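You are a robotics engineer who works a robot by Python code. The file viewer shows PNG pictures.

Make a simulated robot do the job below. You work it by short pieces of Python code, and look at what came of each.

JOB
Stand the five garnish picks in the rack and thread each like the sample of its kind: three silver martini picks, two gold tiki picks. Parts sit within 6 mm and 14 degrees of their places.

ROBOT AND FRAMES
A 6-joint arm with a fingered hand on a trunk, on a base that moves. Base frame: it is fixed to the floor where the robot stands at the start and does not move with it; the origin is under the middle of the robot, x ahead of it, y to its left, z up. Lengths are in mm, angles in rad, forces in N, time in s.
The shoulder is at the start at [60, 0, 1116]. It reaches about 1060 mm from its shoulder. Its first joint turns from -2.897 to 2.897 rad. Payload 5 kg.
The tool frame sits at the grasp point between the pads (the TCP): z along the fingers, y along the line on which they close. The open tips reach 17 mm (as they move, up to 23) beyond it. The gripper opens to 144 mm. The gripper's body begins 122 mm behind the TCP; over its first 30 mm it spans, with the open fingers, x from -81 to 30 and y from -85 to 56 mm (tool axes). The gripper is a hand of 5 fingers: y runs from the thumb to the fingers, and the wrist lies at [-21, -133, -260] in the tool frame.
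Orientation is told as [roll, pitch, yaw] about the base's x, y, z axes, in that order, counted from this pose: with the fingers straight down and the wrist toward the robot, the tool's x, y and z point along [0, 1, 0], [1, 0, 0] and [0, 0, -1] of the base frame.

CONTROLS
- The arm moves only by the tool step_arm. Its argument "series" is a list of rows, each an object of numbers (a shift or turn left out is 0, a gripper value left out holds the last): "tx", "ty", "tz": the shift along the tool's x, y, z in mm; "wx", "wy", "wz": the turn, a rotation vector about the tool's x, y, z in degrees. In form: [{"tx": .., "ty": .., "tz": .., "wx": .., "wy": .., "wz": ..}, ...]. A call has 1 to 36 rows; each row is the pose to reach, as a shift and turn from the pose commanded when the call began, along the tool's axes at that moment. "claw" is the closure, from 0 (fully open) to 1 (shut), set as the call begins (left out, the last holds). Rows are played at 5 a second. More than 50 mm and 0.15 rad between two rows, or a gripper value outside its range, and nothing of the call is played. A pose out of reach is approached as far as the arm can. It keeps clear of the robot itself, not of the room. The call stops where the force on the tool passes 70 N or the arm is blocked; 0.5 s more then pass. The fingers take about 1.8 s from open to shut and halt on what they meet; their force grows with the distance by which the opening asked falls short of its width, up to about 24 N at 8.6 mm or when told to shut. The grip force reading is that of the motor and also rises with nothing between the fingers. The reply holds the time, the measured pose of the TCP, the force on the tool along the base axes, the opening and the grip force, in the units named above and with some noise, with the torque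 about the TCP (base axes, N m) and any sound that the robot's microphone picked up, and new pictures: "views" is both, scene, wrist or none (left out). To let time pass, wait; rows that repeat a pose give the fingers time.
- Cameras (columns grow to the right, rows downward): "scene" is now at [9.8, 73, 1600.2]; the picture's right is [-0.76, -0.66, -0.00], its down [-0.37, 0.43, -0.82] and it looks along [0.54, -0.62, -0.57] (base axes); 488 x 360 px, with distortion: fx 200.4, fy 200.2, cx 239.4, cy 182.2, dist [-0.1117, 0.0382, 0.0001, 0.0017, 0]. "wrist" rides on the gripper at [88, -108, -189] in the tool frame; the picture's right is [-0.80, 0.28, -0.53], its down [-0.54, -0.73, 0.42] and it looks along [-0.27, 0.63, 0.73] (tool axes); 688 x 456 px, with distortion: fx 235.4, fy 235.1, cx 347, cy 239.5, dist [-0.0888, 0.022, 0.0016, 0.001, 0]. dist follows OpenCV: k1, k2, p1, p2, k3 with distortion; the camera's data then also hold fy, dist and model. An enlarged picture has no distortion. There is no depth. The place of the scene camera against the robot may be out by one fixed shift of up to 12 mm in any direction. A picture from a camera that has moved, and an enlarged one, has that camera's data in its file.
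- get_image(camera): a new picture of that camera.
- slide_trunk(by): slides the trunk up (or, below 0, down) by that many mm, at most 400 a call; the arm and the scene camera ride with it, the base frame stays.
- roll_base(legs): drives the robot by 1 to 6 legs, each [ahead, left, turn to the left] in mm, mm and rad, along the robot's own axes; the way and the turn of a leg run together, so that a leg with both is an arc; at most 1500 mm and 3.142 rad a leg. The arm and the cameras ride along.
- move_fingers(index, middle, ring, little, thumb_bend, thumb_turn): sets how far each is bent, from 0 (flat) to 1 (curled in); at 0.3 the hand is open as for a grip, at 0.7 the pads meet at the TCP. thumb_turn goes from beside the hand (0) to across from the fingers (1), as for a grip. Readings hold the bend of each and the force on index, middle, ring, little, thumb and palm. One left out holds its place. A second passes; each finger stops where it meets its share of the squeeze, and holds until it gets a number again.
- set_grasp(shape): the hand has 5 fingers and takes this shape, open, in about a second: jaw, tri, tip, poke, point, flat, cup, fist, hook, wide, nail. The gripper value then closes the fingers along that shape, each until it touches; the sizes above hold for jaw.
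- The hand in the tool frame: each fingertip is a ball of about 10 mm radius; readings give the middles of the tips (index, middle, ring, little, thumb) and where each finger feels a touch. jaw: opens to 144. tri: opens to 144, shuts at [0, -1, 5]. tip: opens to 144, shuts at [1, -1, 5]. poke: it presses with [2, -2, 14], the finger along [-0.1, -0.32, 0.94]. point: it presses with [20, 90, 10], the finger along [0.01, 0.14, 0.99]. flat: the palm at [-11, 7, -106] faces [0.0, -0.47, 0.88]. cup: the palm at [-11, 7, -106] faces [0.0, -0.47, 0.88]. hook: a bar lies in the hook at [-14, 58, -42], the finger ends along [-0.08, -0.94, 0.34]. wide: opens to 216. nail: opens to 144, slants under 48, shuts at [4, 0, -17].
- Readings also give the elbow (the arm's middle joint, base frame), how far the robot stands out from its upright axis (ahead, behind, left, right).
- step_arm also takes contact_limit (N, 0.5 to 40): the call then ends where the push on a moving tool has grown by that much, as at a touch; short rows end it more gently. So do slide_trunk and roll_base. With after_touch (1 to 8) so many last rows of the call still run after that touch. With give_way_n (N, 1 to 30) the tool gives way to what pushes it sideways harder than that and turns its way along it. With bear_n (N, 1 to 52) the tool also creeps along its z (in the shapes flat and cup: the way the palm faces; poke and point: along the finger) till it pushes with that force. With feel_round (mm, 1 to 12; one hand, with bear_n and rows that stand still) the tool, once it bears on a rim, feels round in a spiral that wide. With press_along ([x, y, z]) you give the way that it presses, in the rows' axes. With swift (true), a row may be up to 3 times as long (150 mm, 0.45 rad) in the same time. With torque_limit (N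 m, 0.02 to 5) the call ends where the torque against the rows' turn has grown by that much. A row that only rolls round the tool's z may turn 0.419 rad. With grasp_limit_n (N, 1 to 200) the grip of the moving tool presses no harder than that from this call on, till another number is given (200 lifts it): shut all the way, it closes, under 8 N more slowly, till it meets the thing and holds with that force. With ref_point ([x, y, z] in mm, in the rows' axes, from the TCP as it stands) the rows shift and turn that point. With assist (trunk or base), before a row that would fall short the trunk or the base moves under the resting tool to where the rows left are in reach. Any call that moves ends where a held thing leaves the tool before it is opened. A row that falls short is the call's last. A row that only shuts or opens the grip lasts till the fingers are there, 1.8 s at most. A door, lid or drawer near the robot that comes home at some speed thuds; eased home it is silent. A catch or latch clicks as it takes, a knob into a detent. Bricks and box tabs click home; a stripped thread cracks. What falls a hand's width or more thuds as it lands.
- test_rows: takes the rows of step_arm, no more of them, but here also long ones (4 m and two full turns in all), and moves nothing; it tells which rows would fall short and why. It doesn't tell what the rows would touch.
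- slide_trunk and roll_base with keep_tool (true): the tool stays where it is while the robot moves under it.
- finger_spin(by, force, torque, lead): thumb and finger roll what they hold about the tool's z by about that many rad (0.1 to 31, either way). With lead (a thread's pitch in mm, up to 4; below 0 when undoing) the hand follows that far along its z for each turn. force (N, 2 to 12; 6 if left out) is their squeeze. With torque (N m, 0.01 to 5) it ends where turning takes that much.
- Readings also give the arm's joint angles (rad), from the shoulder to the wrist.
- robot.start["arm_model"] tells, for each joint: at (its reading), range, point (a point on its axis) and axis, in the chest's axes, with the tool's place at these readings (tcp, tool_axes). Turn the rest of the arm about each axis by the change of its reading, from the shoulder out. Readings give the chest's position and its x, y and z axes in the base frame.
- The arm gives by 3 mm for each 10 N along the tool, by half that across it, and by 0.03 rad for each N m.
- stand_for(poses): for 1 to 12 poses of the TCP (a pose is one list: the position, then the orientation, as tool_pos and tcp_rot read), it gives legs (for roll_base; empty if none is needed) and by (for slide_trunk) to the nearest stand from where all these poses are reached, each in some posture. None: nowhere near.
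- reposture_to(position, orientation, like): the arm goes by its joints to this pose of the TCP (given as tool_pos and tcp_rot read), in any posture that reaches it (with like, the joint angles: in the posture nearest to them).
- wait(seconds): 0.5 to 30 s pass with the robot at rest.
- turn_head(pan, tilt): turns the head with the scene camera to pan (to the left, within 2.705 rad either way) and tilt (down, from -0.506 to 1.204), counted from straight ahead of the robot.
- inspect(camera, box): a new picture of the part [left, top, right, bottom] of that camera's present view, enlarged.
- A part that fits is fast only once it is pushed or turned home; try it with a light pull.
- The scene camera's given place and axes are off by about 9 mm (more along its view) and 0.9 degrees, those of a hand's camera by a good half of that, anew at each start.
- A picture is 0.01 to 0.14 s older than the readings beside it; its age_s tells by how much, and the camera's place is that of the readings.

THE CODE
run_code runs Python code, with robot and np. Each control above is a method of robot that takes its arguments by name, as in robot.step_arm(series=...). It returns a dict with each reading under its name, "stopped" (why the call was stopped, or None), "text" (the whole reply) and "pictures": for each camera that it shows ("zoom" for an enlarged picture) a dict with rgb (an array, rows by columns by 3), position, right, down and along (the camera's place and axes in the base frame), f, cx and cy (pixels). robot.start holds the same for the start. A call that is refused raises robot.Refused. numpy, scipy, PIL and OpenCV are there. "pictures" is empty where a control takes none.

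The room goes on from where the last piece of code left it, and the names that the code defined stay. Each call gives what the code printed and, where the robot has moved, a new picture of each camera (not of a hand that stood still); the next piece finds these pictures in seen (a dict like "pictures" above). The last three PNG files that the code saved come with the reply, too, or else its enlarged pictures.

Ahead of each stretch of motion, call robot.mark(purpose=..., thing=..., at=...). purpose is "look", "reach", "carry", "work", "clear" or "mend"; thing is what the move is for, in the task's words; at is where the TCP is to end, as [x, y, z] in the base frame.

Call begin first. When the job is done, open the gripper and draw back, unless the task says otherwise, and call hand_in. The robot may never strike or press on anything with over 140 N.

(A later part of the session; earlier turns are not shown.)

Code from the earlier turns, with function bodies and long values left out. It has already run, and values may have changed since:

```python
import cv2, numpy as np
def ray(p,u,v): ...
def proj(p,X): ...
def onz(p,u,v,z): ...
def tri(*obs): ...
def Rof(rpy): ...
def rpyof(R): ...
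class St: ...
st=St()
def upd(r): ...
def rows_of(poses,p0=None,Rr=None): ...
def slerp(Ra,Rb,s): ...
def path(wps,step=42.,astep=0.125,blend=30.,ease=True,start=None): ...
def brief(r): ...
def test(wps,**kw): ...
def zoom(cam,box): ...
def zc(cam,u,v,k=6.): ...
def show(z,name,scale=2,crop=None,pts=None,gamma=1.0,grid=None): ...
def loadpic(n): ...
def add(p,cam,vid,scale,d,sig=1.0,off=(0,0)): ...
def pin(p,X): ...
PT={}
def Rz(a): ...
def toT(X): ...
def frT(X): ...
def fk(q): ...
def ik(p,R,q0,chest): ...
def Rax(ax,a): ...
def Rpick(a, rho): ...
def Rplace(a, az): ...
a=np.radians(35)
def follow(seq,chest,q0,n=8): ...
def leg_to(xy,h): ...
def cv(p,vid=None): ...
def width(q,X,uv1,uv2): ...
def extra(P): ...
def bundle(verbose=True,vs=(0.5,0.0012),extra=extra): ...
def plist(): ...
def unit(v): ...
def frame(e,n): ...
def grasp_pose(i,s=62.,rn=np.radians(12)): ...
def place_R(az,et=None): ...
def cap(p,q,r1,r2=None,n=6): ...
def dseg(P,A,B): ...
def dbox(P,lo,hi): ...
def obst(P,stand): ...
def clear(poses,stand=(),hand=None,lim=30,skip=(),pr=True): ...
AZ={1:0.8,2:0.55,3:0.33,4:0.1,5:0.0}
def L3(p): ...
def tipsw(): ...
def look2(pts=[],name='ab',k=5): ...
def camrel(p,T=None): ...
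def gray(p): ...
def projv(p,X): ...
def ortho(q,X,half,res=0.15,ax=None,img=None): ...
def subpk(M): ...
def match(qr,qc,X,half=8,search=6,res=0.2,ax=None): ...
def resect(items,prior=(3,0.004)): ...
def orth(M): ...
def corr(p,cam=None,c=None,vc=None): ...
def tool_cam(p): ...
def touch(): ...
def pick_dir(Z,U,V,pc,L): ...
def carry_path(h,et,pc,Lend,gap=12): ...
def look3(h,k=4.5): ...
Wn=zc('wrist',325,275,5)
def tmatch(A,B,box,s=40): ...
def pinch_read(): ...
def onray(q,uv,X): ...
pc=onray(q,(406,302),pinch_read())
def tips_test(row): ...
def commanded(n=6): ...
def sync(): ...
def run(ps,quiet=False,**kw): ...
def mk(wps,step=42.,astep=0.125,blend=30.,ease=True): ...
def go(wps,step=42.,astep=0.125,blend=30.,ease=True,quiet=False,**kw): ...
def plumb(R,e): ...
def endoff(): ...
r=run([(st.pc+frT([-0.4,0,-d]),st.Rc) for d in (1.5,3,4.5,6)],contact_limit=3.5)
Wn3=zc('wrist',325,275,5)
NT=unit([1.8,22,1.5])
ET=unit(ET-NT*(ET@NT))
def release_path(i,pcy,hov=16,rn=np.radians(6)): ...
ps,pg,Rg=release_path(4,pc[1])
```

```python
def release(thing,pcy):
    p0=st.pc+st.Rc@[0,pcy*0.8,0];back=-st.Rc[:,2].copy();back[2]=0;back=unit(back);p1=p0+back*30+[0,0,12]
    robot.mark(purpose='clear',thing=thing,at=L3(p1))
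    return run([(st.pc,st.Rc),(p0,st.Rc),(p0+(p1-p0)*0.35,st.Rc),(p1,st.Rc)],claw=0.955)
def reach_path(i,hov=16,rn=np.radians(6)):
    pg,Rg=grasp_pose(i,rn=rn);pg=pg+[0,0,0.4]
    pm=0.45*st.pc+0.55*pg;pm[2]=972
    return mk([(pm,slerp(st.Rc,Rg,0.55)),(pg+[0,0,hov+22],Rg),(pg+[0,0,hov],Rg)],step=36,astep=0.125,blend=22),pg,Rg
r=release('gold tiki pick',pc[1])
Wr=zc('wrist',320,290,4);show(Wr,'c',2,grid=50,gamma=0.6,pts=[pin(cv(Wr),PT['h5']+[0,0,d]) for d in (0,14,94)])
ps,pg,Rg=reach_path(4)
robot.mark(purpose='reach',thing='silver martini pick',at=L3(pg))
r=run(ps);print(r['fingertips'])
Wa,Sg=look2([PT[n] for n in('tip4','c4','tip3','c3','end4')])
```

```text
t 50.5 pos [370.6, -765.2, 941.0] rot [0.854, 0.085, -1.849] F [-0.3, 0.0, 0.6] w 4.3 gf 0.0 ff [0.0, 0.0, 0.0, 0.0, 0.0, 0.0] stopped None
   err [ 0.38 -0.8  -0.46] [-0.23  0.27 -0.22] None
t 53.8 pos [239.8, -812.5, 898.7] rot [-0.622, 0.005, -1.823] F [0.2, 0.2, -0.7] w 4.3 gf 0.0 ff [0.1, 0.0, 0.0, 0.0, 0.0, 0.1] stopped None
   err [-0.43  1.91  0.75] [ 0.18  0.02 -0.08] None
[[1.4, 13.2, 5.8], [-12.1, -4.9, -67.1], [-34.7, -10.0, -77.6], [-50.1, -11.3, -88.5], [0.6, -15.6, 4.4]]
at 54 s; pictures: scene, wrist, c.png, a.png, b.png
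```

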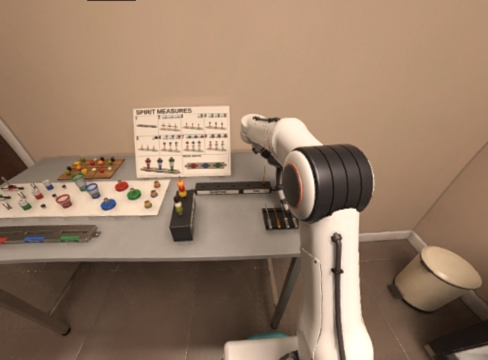

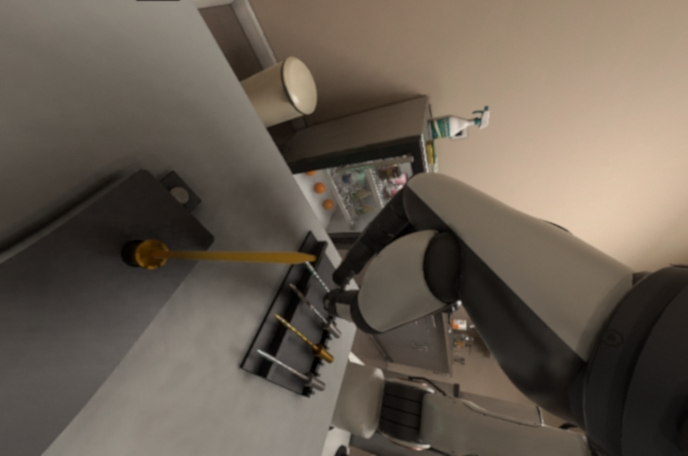

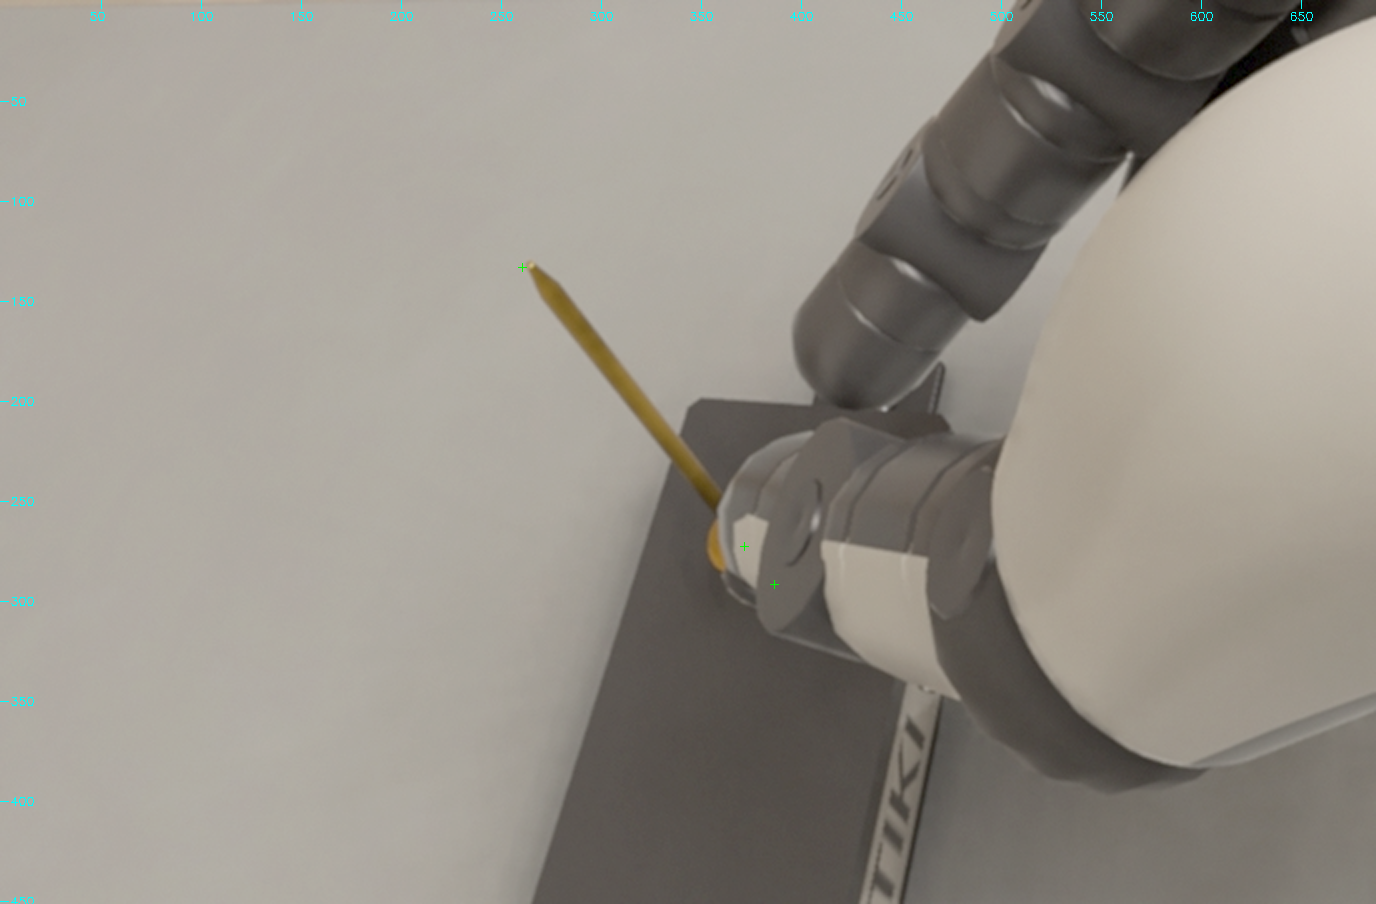

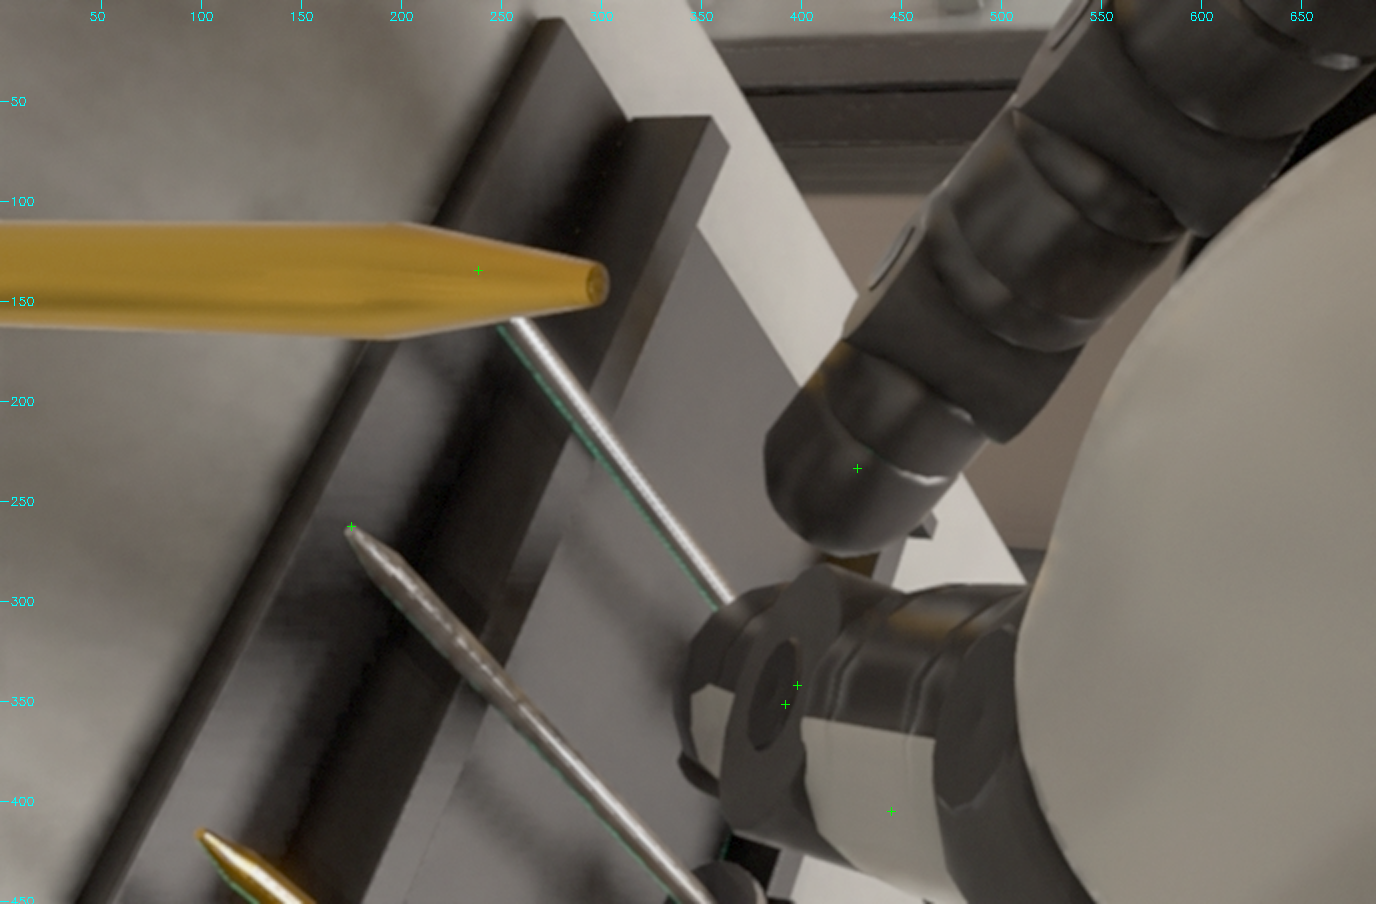

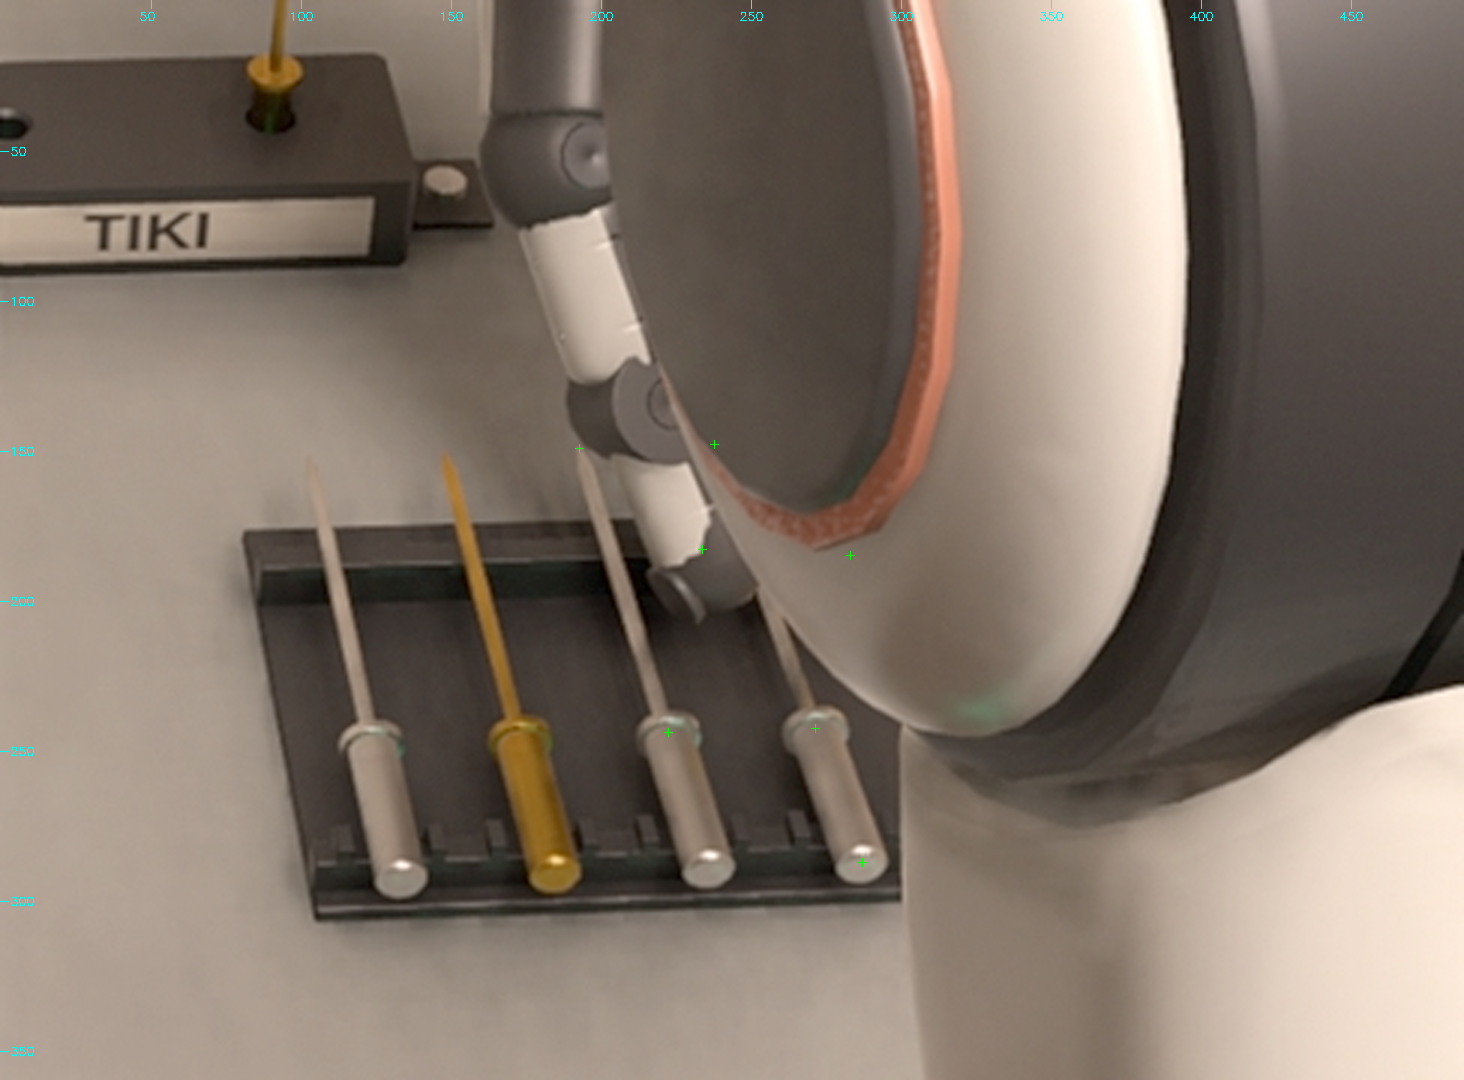

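```python
X,er=tri((cv(Wr),530/2,265/2),(cv(Wa),596/2,285/2));print('standing tip',toT(X),er,toT(X-PT['h5']))
def descend(pg,Rg):
    r=run([(pg+[0,0,d],Rg) for d in (11,6,2,-0.5)],contact_limit=4);print('   off',toT(st.p-pg),r['fingertips']);return r
r=descend(pg,Rg)
Wa,Sg=look2([PT[n] for n in('tip4','c4','tip3','c3','end4')])
```

```text
standing tip [ 550.95 -672.47  977.35] [0.53 0.53] [-0.61 -0.22 92.94]
t 54.9 pos [240.6, -814.4, 881.4] rot [-0.62, 0.004, -1.822] F [-0.5, 0.4, 2.3] w 4.3 gf 0.0 ff [2.0, 0.1, 0.1, 0.1, 0.0, 0.1] stopped None
   err [ 0.74  0.21 -0.05] [ 0.1  -0.07 -0.02] touch: [[5.1, 15.8, 17.8], -, -, -, -]
   off [ 0.74  0.21 -0.55] [[1.4, 13.2, 5.8], [-12.1, -4.9, -67.1], [-34.7, -10.0, -77.6], [-50.1, -11.3, -88.5], [0.6, -15.6, 4.4]]
at 55 s; pictures: scene, wrist, a.png, b.png
```

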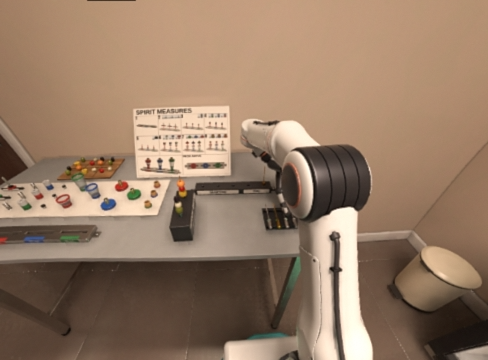

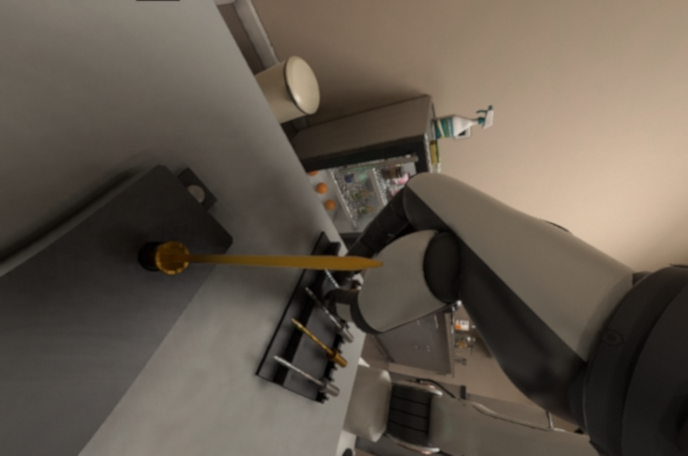

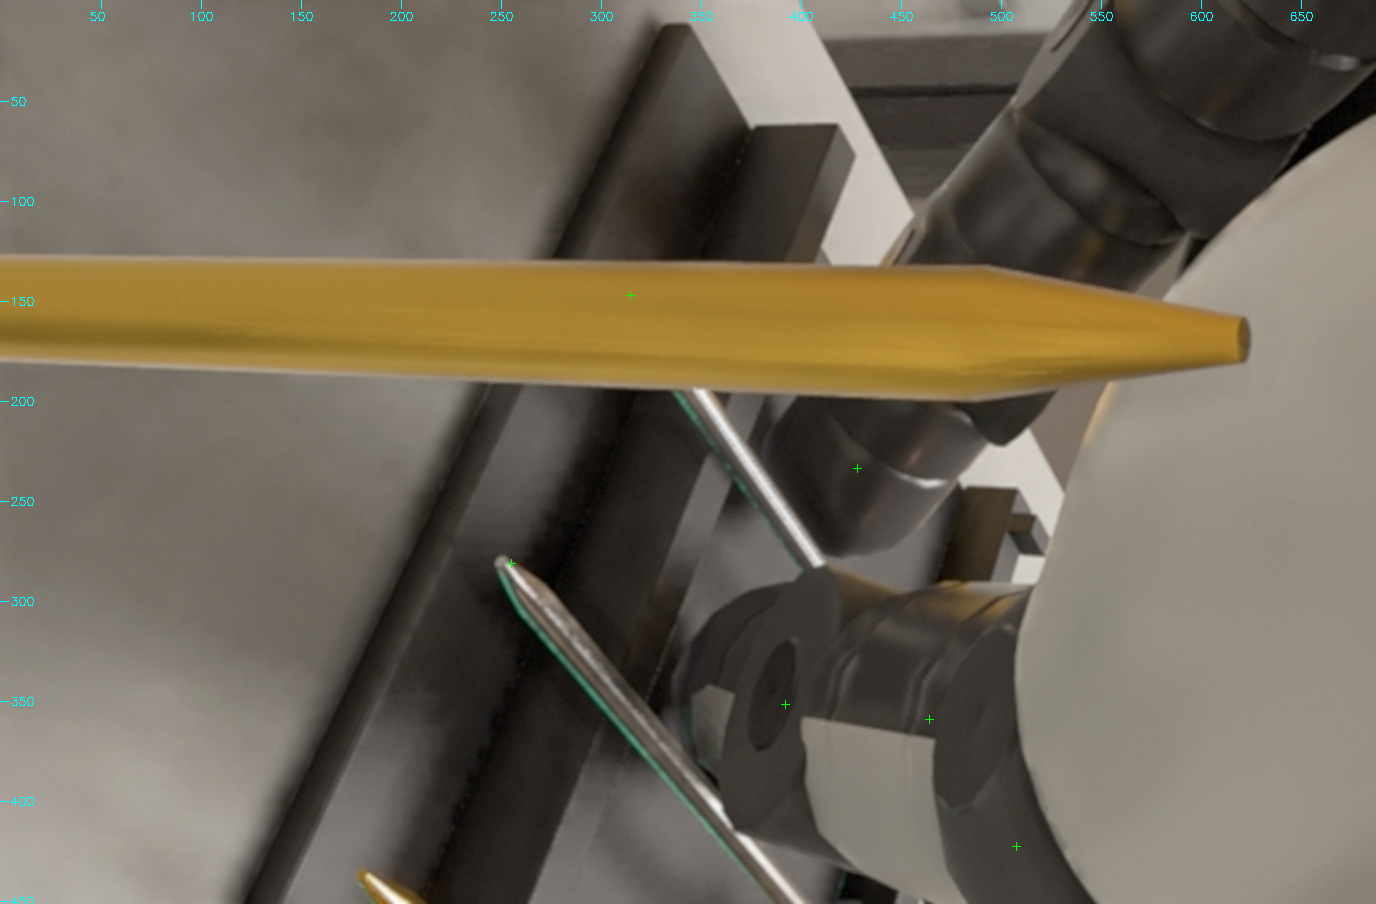

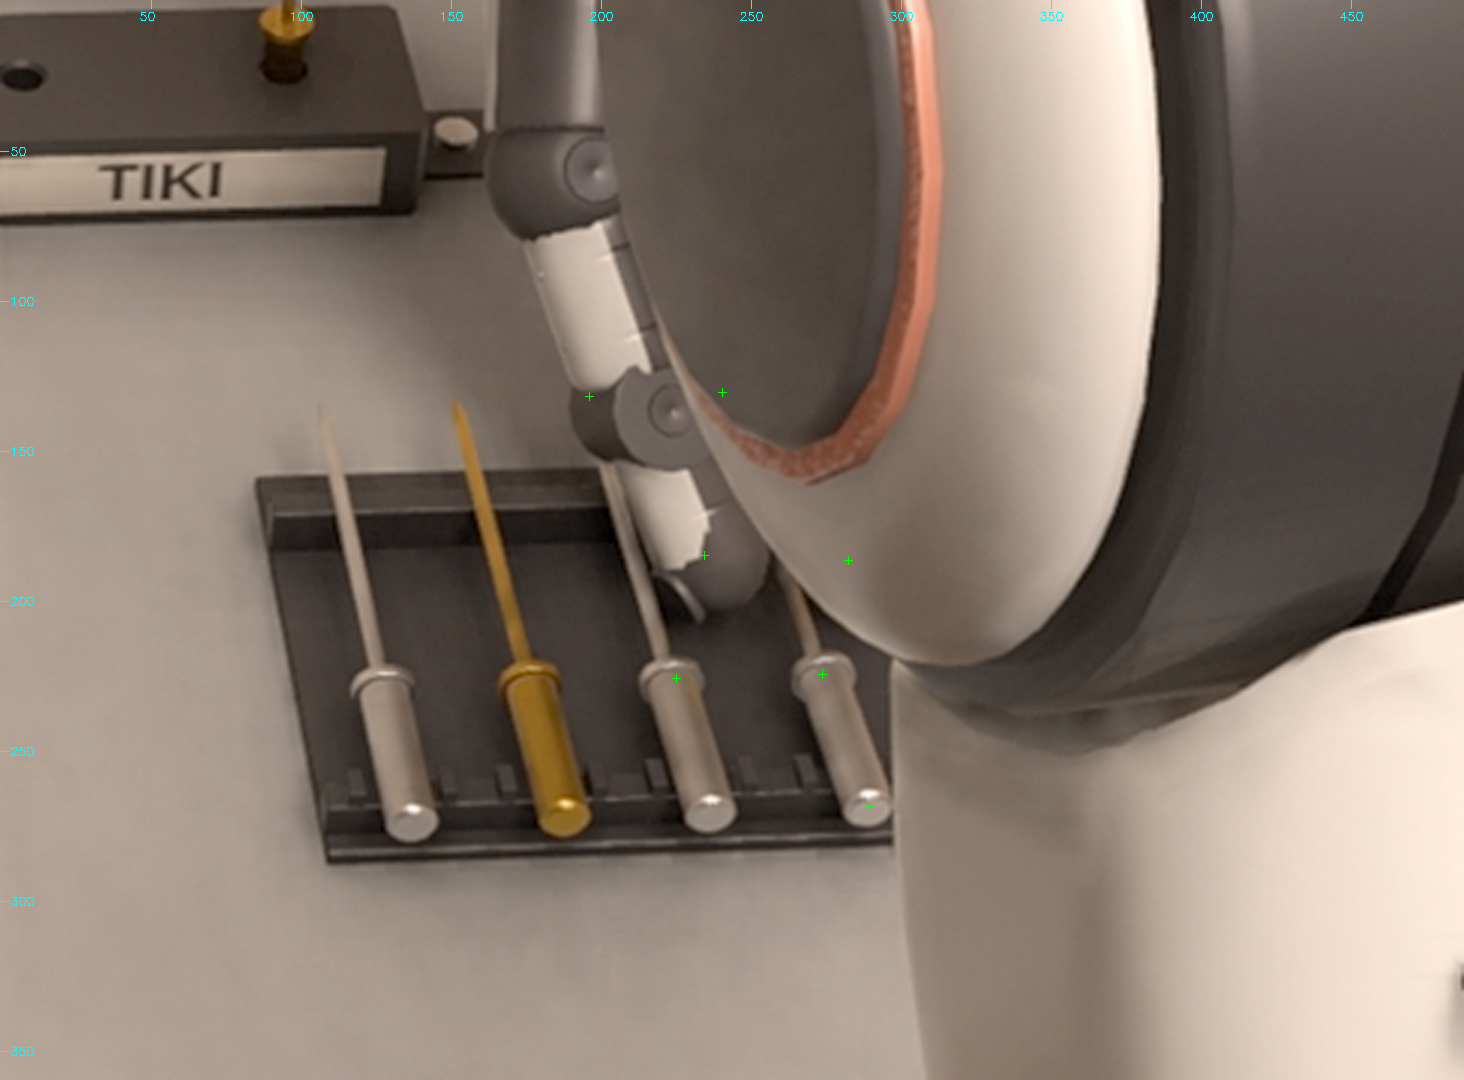

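```python
def pinch():
    r=run([(st.pc,st.Rc)]*2,claw=0.99,grasp_limit_n=4);print(r['fingertips']);return r
r=pinch()
Wg=zc('wrist',325,275,5);show(Wg,'a',2,grid=50,gamma=0.6,pts=[pin(tool_cam(Wg),pinch_read())])
pc0=pinch_read();Ltip=(PT['tip4']-(st.p+st.R@pc0))@unit(PT['tip4']-PT['end4']);print(pc0,Ltip)
E1=unit([0.76,-0.08,-0.645]);PC1=np.array([0.7,-3.0,6.0])
def carry_path(h,Ltip,gap=10,zm=985):
    R2=place_R(AZ[h],E1);p2=PT[f'h{h}']+[0,0,112-Ltip+gap]-R2@PC1
    pm=0.65*st.pc+0.35*p2;pm[2]=zm
    pn=0.12*st.pc+0.88*p2;pn[2]=p2[2]+18
    return mk([(st.pc+[0,0,40],slerp(st.Rc,R2,0.03)),(pm,slerp(st.Rc,R2,0.42)),(pn,slerp(st.Rc,R2,0.93)),(p2,R2)],step=32,astep=0.11,blend=30),p2
def check_carry(ps,stand):
    clear(ps,stand,lim=45);PK={'pick':np.array(cap(PC1-E1*58,PC1-E1*29,6)+cap(PC1-E1*29,PC1+E1*50,2))};clear(ps[2:],stand,hand=PK,lim=45)
    print(len(ps),robot.test_rows(series=rows_of(ps,st.pc,st.Rc))['text'].split('\n')[0])
ps,p2=carry_path(1,Ltip);check_carry(ps,[5])
```

```text
t 56.1 pos [240.7, -814.6, 881.3] rot [-0.62, 0.004, -1.822] F [0.0, -0.2, -0.1] w 0.0 gf 2.9 ff [5.9, 0.0, 0.0, 0.0, 5.7, 0.1] stopped None
   err [ 0.88  0.04 -0.15] [ 0.1  -0.07 -0.02] touch: [[1.4, -2.0, 6.3], -, -, -, [0.1, -5.5, 4.5]]
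[[2.6, 5.3, 5.7], [-11.5, -5.4, -74.1], [-35.0, -9.5, -85.8], [-52.7, -9.6, -94.6], [0.4, -13.9, 5.1]]
[ 1.12 -4.03  5.4 ] 47.858996333522214
   clear {'table': (22, 'index'), 'pick5': (44, 'cam')}
   clear {'rack': (12, 'pick'), 'table': (36, 'pick')}
17 every row is in reach
at 56 s; pictures: scene, wrist, a.png
```

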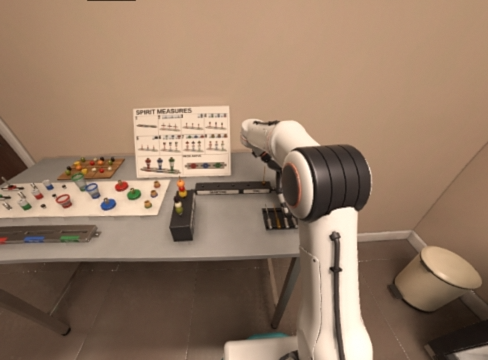

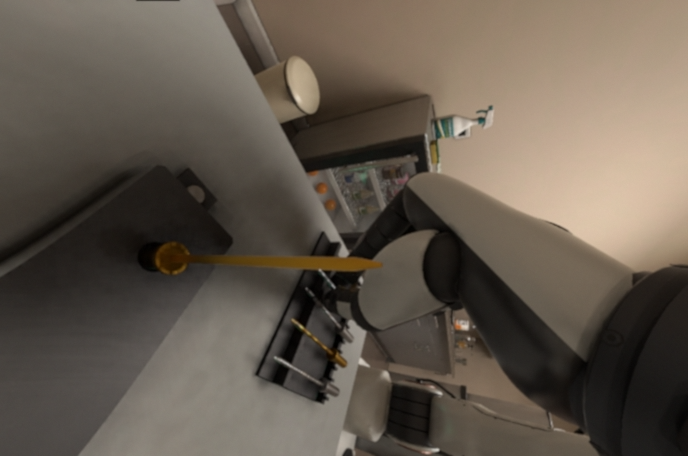

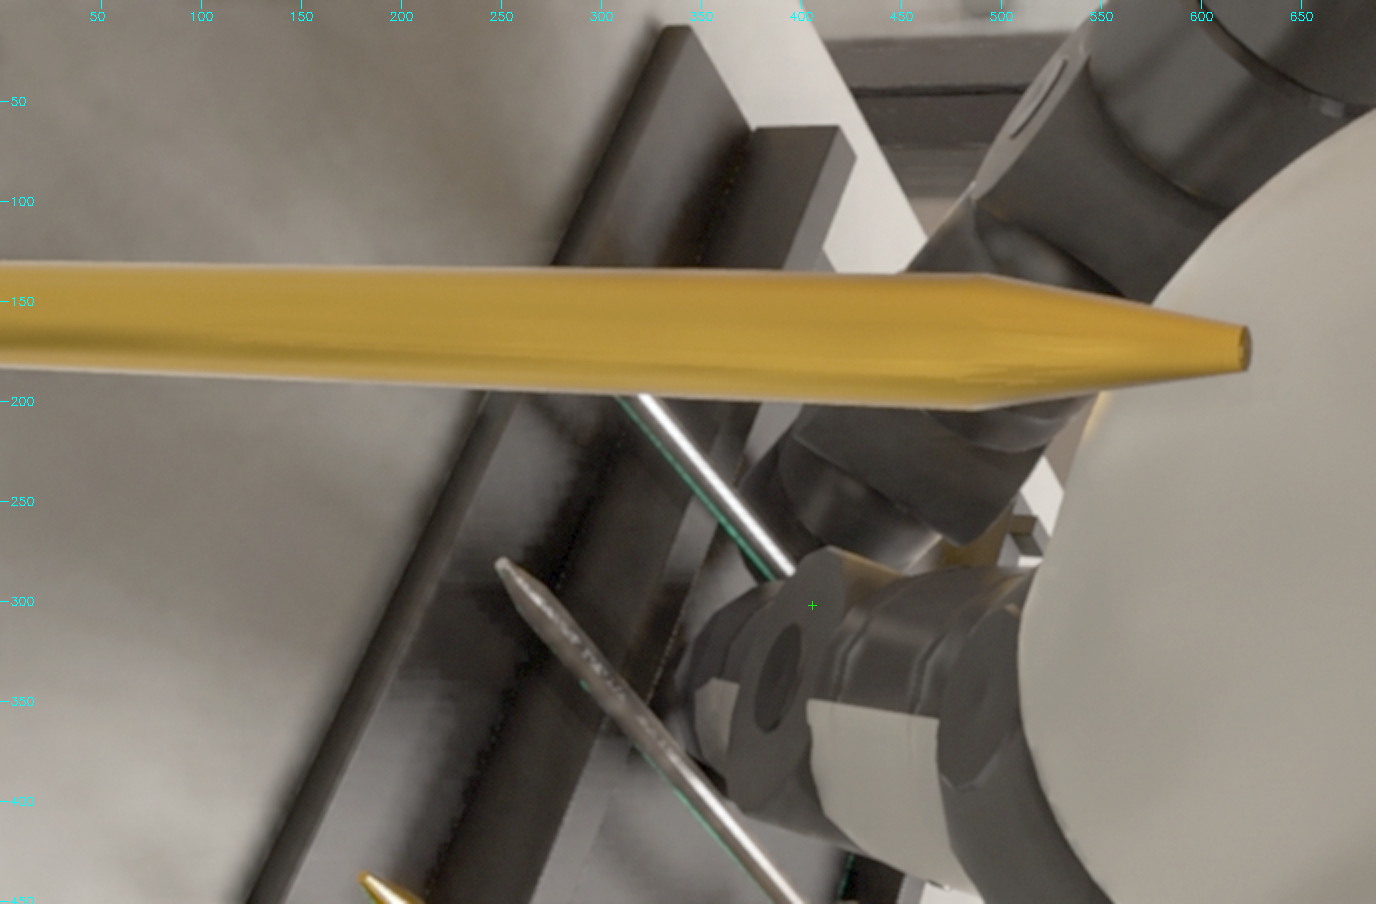

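```python
robot.mark(purpose='carry',thing='silver martini pick',at=L3(p2-[0,0,28]))
r=run(ps);print(r['fingertips'],r['joint angles'])
Wref=Wn;PCref=np.array([406,302.])
def measure_hover(h):
    Wm=zc('wrist',325,275,5)
    a_,ma=tmatch(Wref,Wm,(345,325,380,392));b_,mb=tmatch(Wref,Wm,(394,205,474,268))
    uv=PCref+(a_+b_)/2;print('thumb',a_,ma,'index',b_,mb,'pinch px',uv,'read',pinch_read(),pin(tool_cam(Wm),pinch_read()))
    show(Wm,'a',4,crop=(270,110,520,340),grid=20,gamma=0.6,pts=[uv])
    Wh=zc('wrist',338,375,2.6);show(Wh,'b',2,grid=50,gamma=0.6,pts=[pin(cv(Wh),PT[n]) for n in ('h1','h2','h3','h4','h5','scrL','tikiTip','cBR')])
    return Wm,Wh,uv
Wm,Wh,uv=measure_hover(1)
```

```text
t 60.6 pos [452.5, -540.8, 960.0] rot [0.863, 0.078, -1.078] F [0.8, 0.2, -0.2] w 0.0 gf 2.9 ff [5.6, 0.1, 0.1, 0.0, 5.6, 0.0] stopped None
   err [-0.36  0.56 -1.64] [-0.21  0.15  0.16] touch: [[2.5, -1.9, 6.1], -, -, -, [1.4, -4.8, 6.0]]
[[2.6, 5.3, 5.7], [-11.7, -5.8, -75.7], [-36.0, -7.8, -86.7], [-50.2, -10.0, -95.2], [0.4, -13.9, 5.1]] [-0.527, -0.042, 0.0, 2.037, -1.255, 0.613, 2.396]
thumb [-3.66 -0.04] 0.8630850315093994 index [-0.28  1.74] 0.4958116412162781 pinch px [404.03 302.85] read [ 1.73 -3.83  5.72] [402.73 300.26]
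at 61 s; pictures: scene, wrist, a.png, b.png
```

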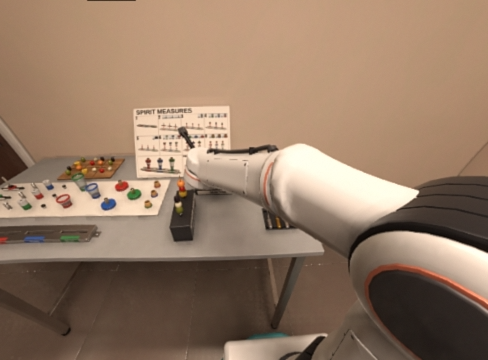

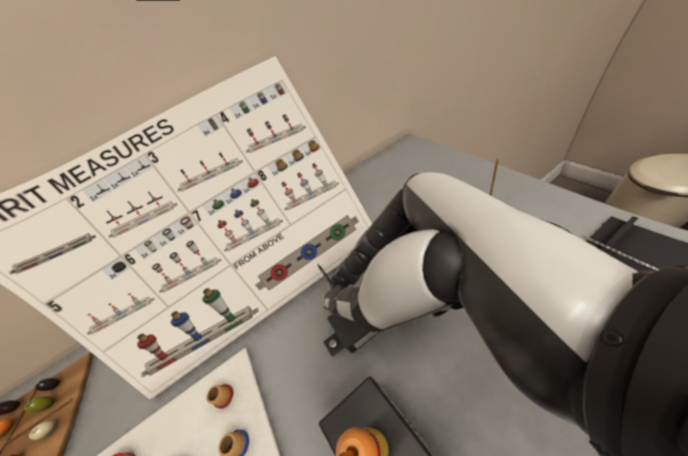

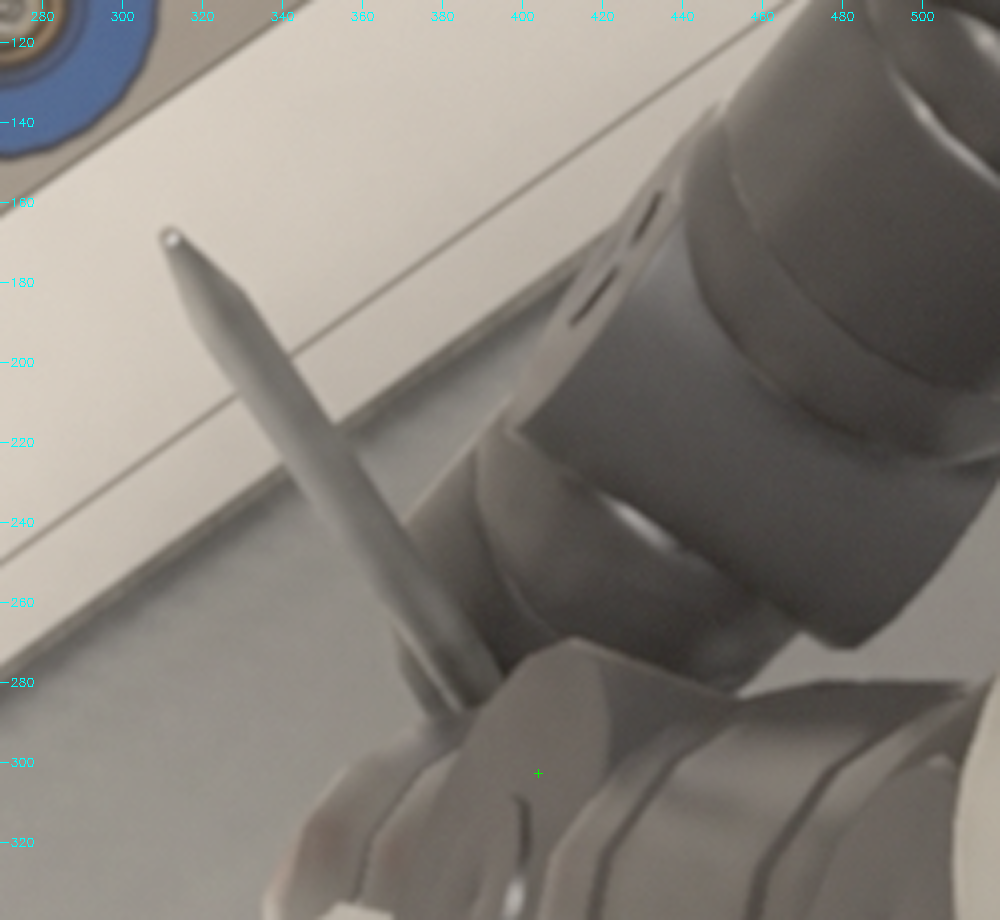

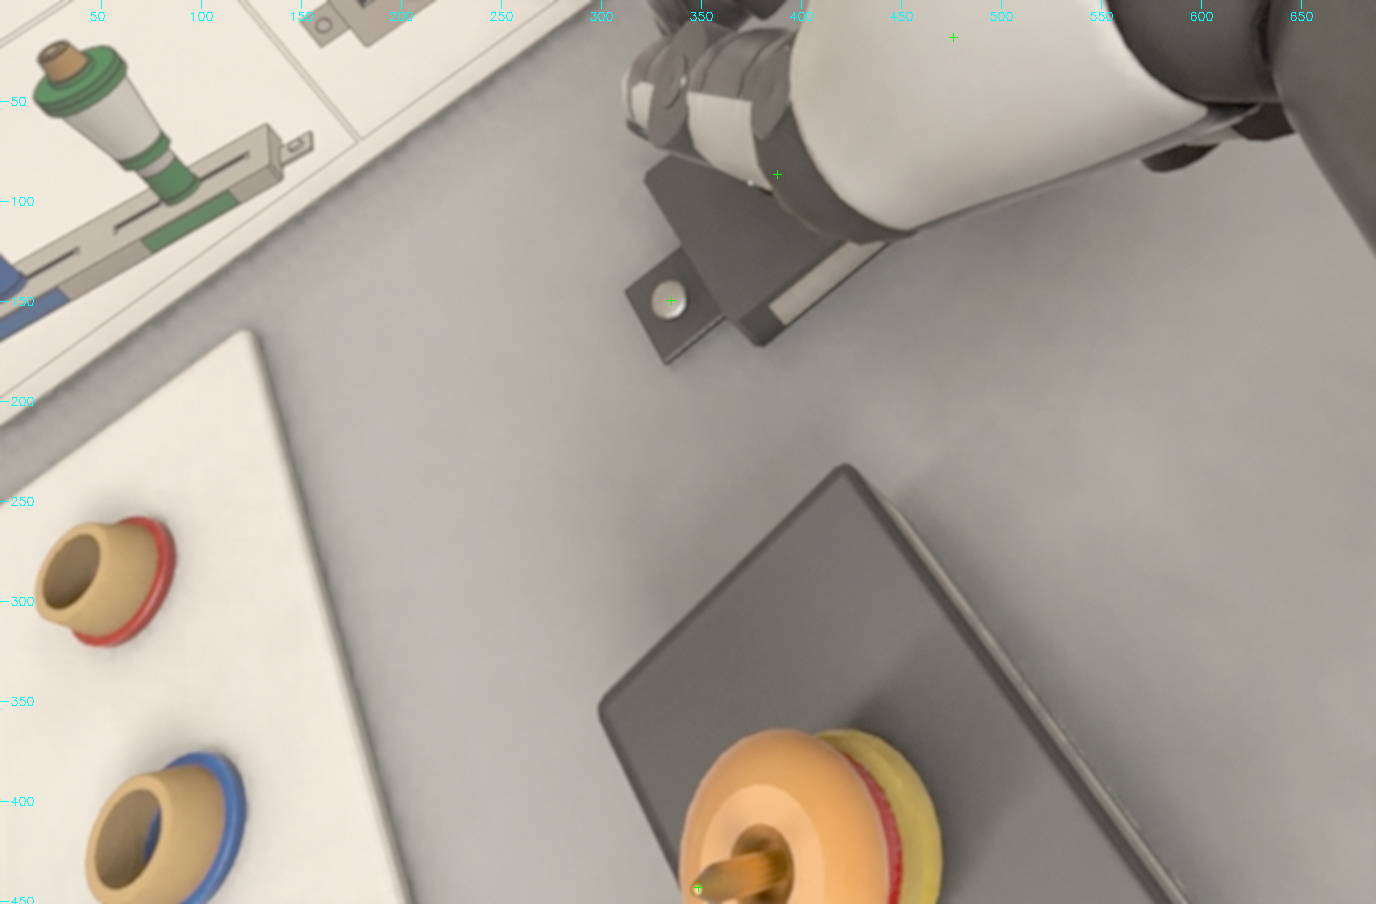

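```python
def solve_pick(Wm,tip,low,uv,Ltip):
    tip=np.array(tip,float);d=unit(np.array(low)-tip);p=tip+d*(d@(uv-tip))
    pc=onray(tool_cam(Wm),p,pinch_read());e=pick_dir(Wm,tip[0]*2+.5,tip[1]*2+.5,pc,Ltip)
    ft=np.array(st.r['fingertips']);print('pinch px',p,'pc',pc,'e',e,'e.n',np.degrees(e@unit(ft[0]-ft[4])),'tilt',np.degrees(toT(st.R@e)[:2]));return pc,e
pc,e=solve_pick(Wm,(312,169),(386.5,282.5),uv,Ltip)
hole=PT['h1'].copy();print(endoff())
def to_mouth(gap=1.8):
    Rv=plumb(st.R,e);pv=hole+[0,0,gap]-Rv@(pc-e*(112-Ltip))
    r=run([(st.pc*0.4+pv*0.6+[0,0,1],slerp(st.Rc,Rv,0.8)),(pv+[0,0,1],Rv),(pv,Rv)]);print('end off',endoff());return r
r=to_mouth()
def inhand():
    W=zc('wrist',325,275,5);tp=pin(tool_cam(Wm),pc+e*Ltip).round().astype(int)
    print('thumb',tmatch(Wm,W,(345,325,380,392)),'tip',tmatch(Wm,W,(tp[0]-8,tp[1]-8,tp[0]+22,tp[1]+28),s=25));return W
W=inhand();show(W,'a',2,grid=50,gamma=0.6,pts=[pin(tool_cam(W),pc+e*Ltip),pin(cv(W),hole)])
```

```text
pinch px [401.11 304.76] pc [ 1.55 -4.7   6.12] e [ 0.79 -0.03 -0.62] e.n 2.0539347603565767 tilt [ 3.51 -0.28]
[-4.87  2.54  9.15]
t 61.4 pos [452.4, -542.8, 954.0] rot [0.906, 0.033, -1.073] F [0.1, -0.2, -0.8] w 0.0 gf 2.9 ff [5.4, 0.0, 0.0, 0.1, 5.6, 0.0] stopped None
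   err [-0.49  0.24  1.27] [-0.11 -0.01  0.15] touch: [[2.2, -1.8, 6.2], -, -, -, [2.5, -4.9, 6.3]]
end off [-0.47  0.12  3.06]
thumb (array([ 0.04, -0.1 ], dtype=float32), 0.9597651958465576) tip (array([-1.11, -0.06]), 0.9656985998153687)
at 61 s; pictures: scene, wrist, a.png
```

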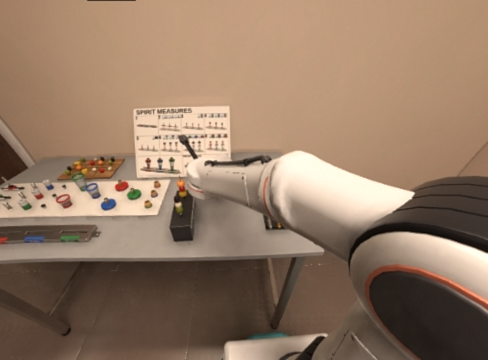

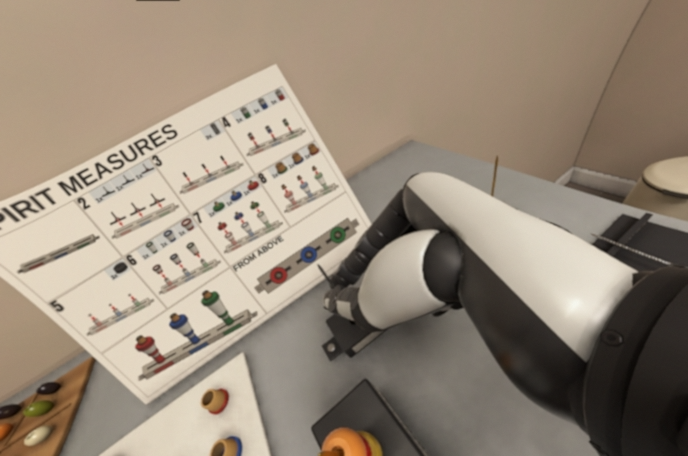

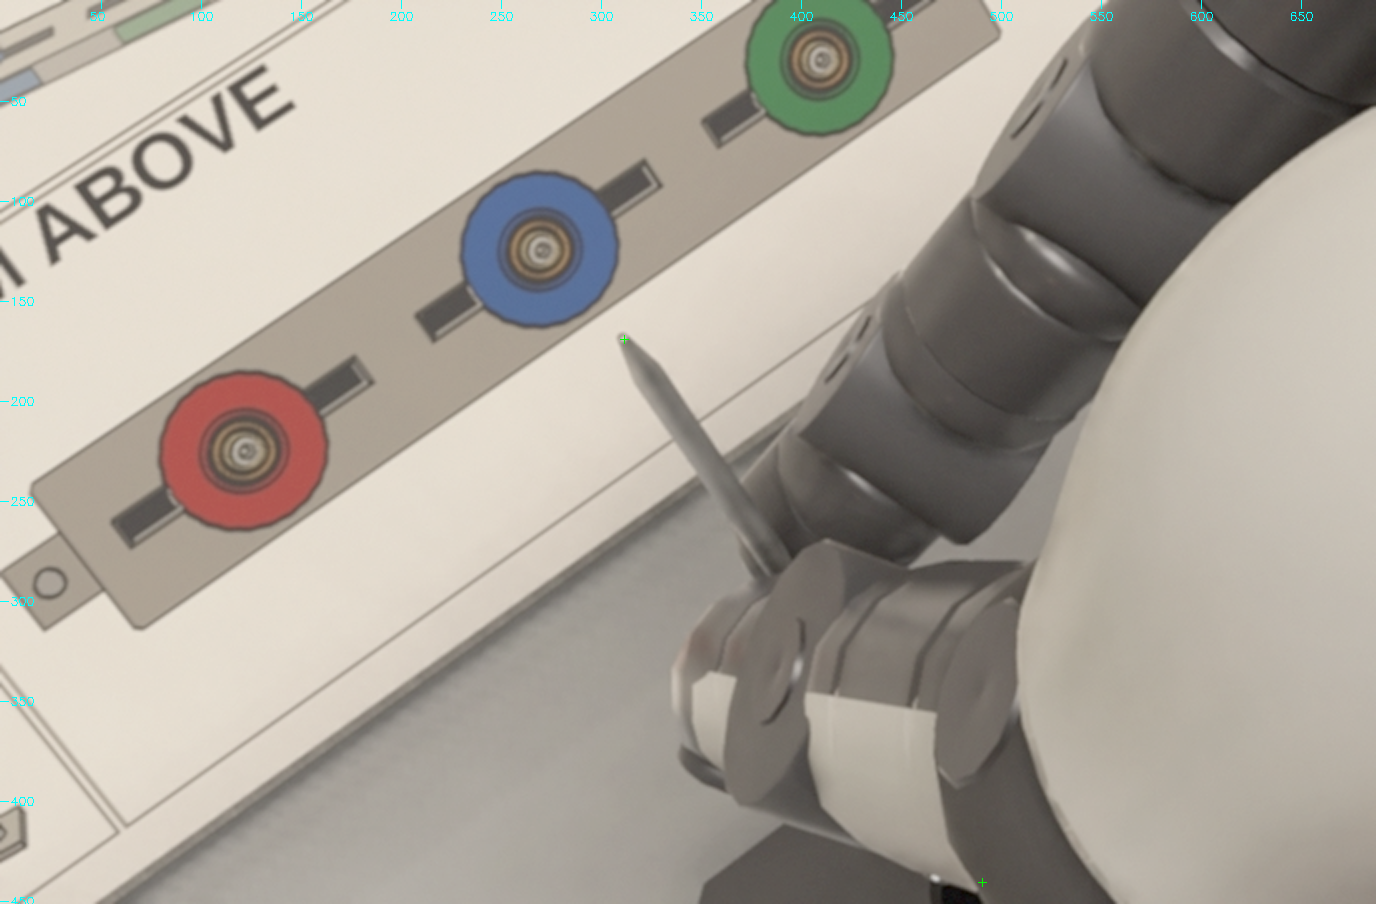

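```python
def insert(dx=0.,dy=0.):
    z0=(st.pc+st.Rc@(pc-e*(112-Ltip))-hole)[2];p1=st.pc+frT([dx,dy,0])
    r=run([(p1+[0,0,-z0-d],st.Rc) for d in (0,2.5,6,11,15.5,18,20,21.5)],contact_limit=3.2,quiet=True);brief(r);print('end off',endoff());return r
r=insert(0.4,0);W=inhand();show(W,'a',2,grid=50,gamma=0.6,pts=[pin(tool_cam(W),pc+e*Ltip),pin(cv(W),hole+[0,0,93])])
```

```text
t: 62.6
tool_pos: [453.6, -542.7, 949.9]
tcp_rot: [0.907, 0.034, -1.074]
wrist_force: [0.2, -0.4, 0.2]
ft_torque: [0.01, -0.01, -0.02]
grip_width: 0.0
grip_force: 3.2
shape: tip
bend: [0.68, 0.97, 0.99, 1.0, 0.7, 1.0]
finger forces: [5.9, 0.0, 0.0, 0.0, 5.6, 0.1]
fingertips: [[2.6, 5.3, 5.7], [-11.7, -5.8, -75.7], [-36.0, -7.8, -86.7], [-50.2, -10.0, -95.2], [1.1, -14.6, 4.8]]
touch: [[1.9, -1.7, 6.4], -, -, -, [2.3, -5.1, 5.6]]
joint angles: [-0.532, -0.037, 0.0, 2.094, -1.48, 0.588, 2.632]
elbow: [-162.2, -661.9, 1255.6]
joints allow a turn about the tool's z of: [3.316, -0.349]
trunk travel left (down, up): [-311.0, 279.0]
robot x, y, heading: [-241.6, -656.7, -0.198]
stands out: [685.0, 319.0, 319.0, 319.0]
chest position: [-244.1, -655.2, 901.5]
chest axes: [[0.9794, -0.2019, -0.0006], [0.2019, 0.9794, -0.0009], [0.0008, 0.0008, 1.0]]
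head pan, tilt: [-0.052, 0.648]
stopped in row 4: the force on the tool changed by as much as was asked; the commanded pose now lies on the row's line, as far along as the tool got
t 62.6 pos [453.6, -542.7, 949.9] rot [0.907, 0.034, -1.074] F [0.2, -0.4, 0.2] w 0.0 gf 3.2 ff [5.9, 0.0, 0.0, 0.0, 5.6, 0.1] stopped stopped in row 4: the force on the tool changed by as much as was asked; the commanded pose now lies on the row's line, as far along as the tool got
end off [ 0.7   0.55 -1.03]
thumb (array([-1.86, -1.51], dtype=float32), 0.9394686222076416) tip (array([-9.29, -3.66]), 0.9503297805786133)
at 63 s; pictures: scene, wrist, a.png
```

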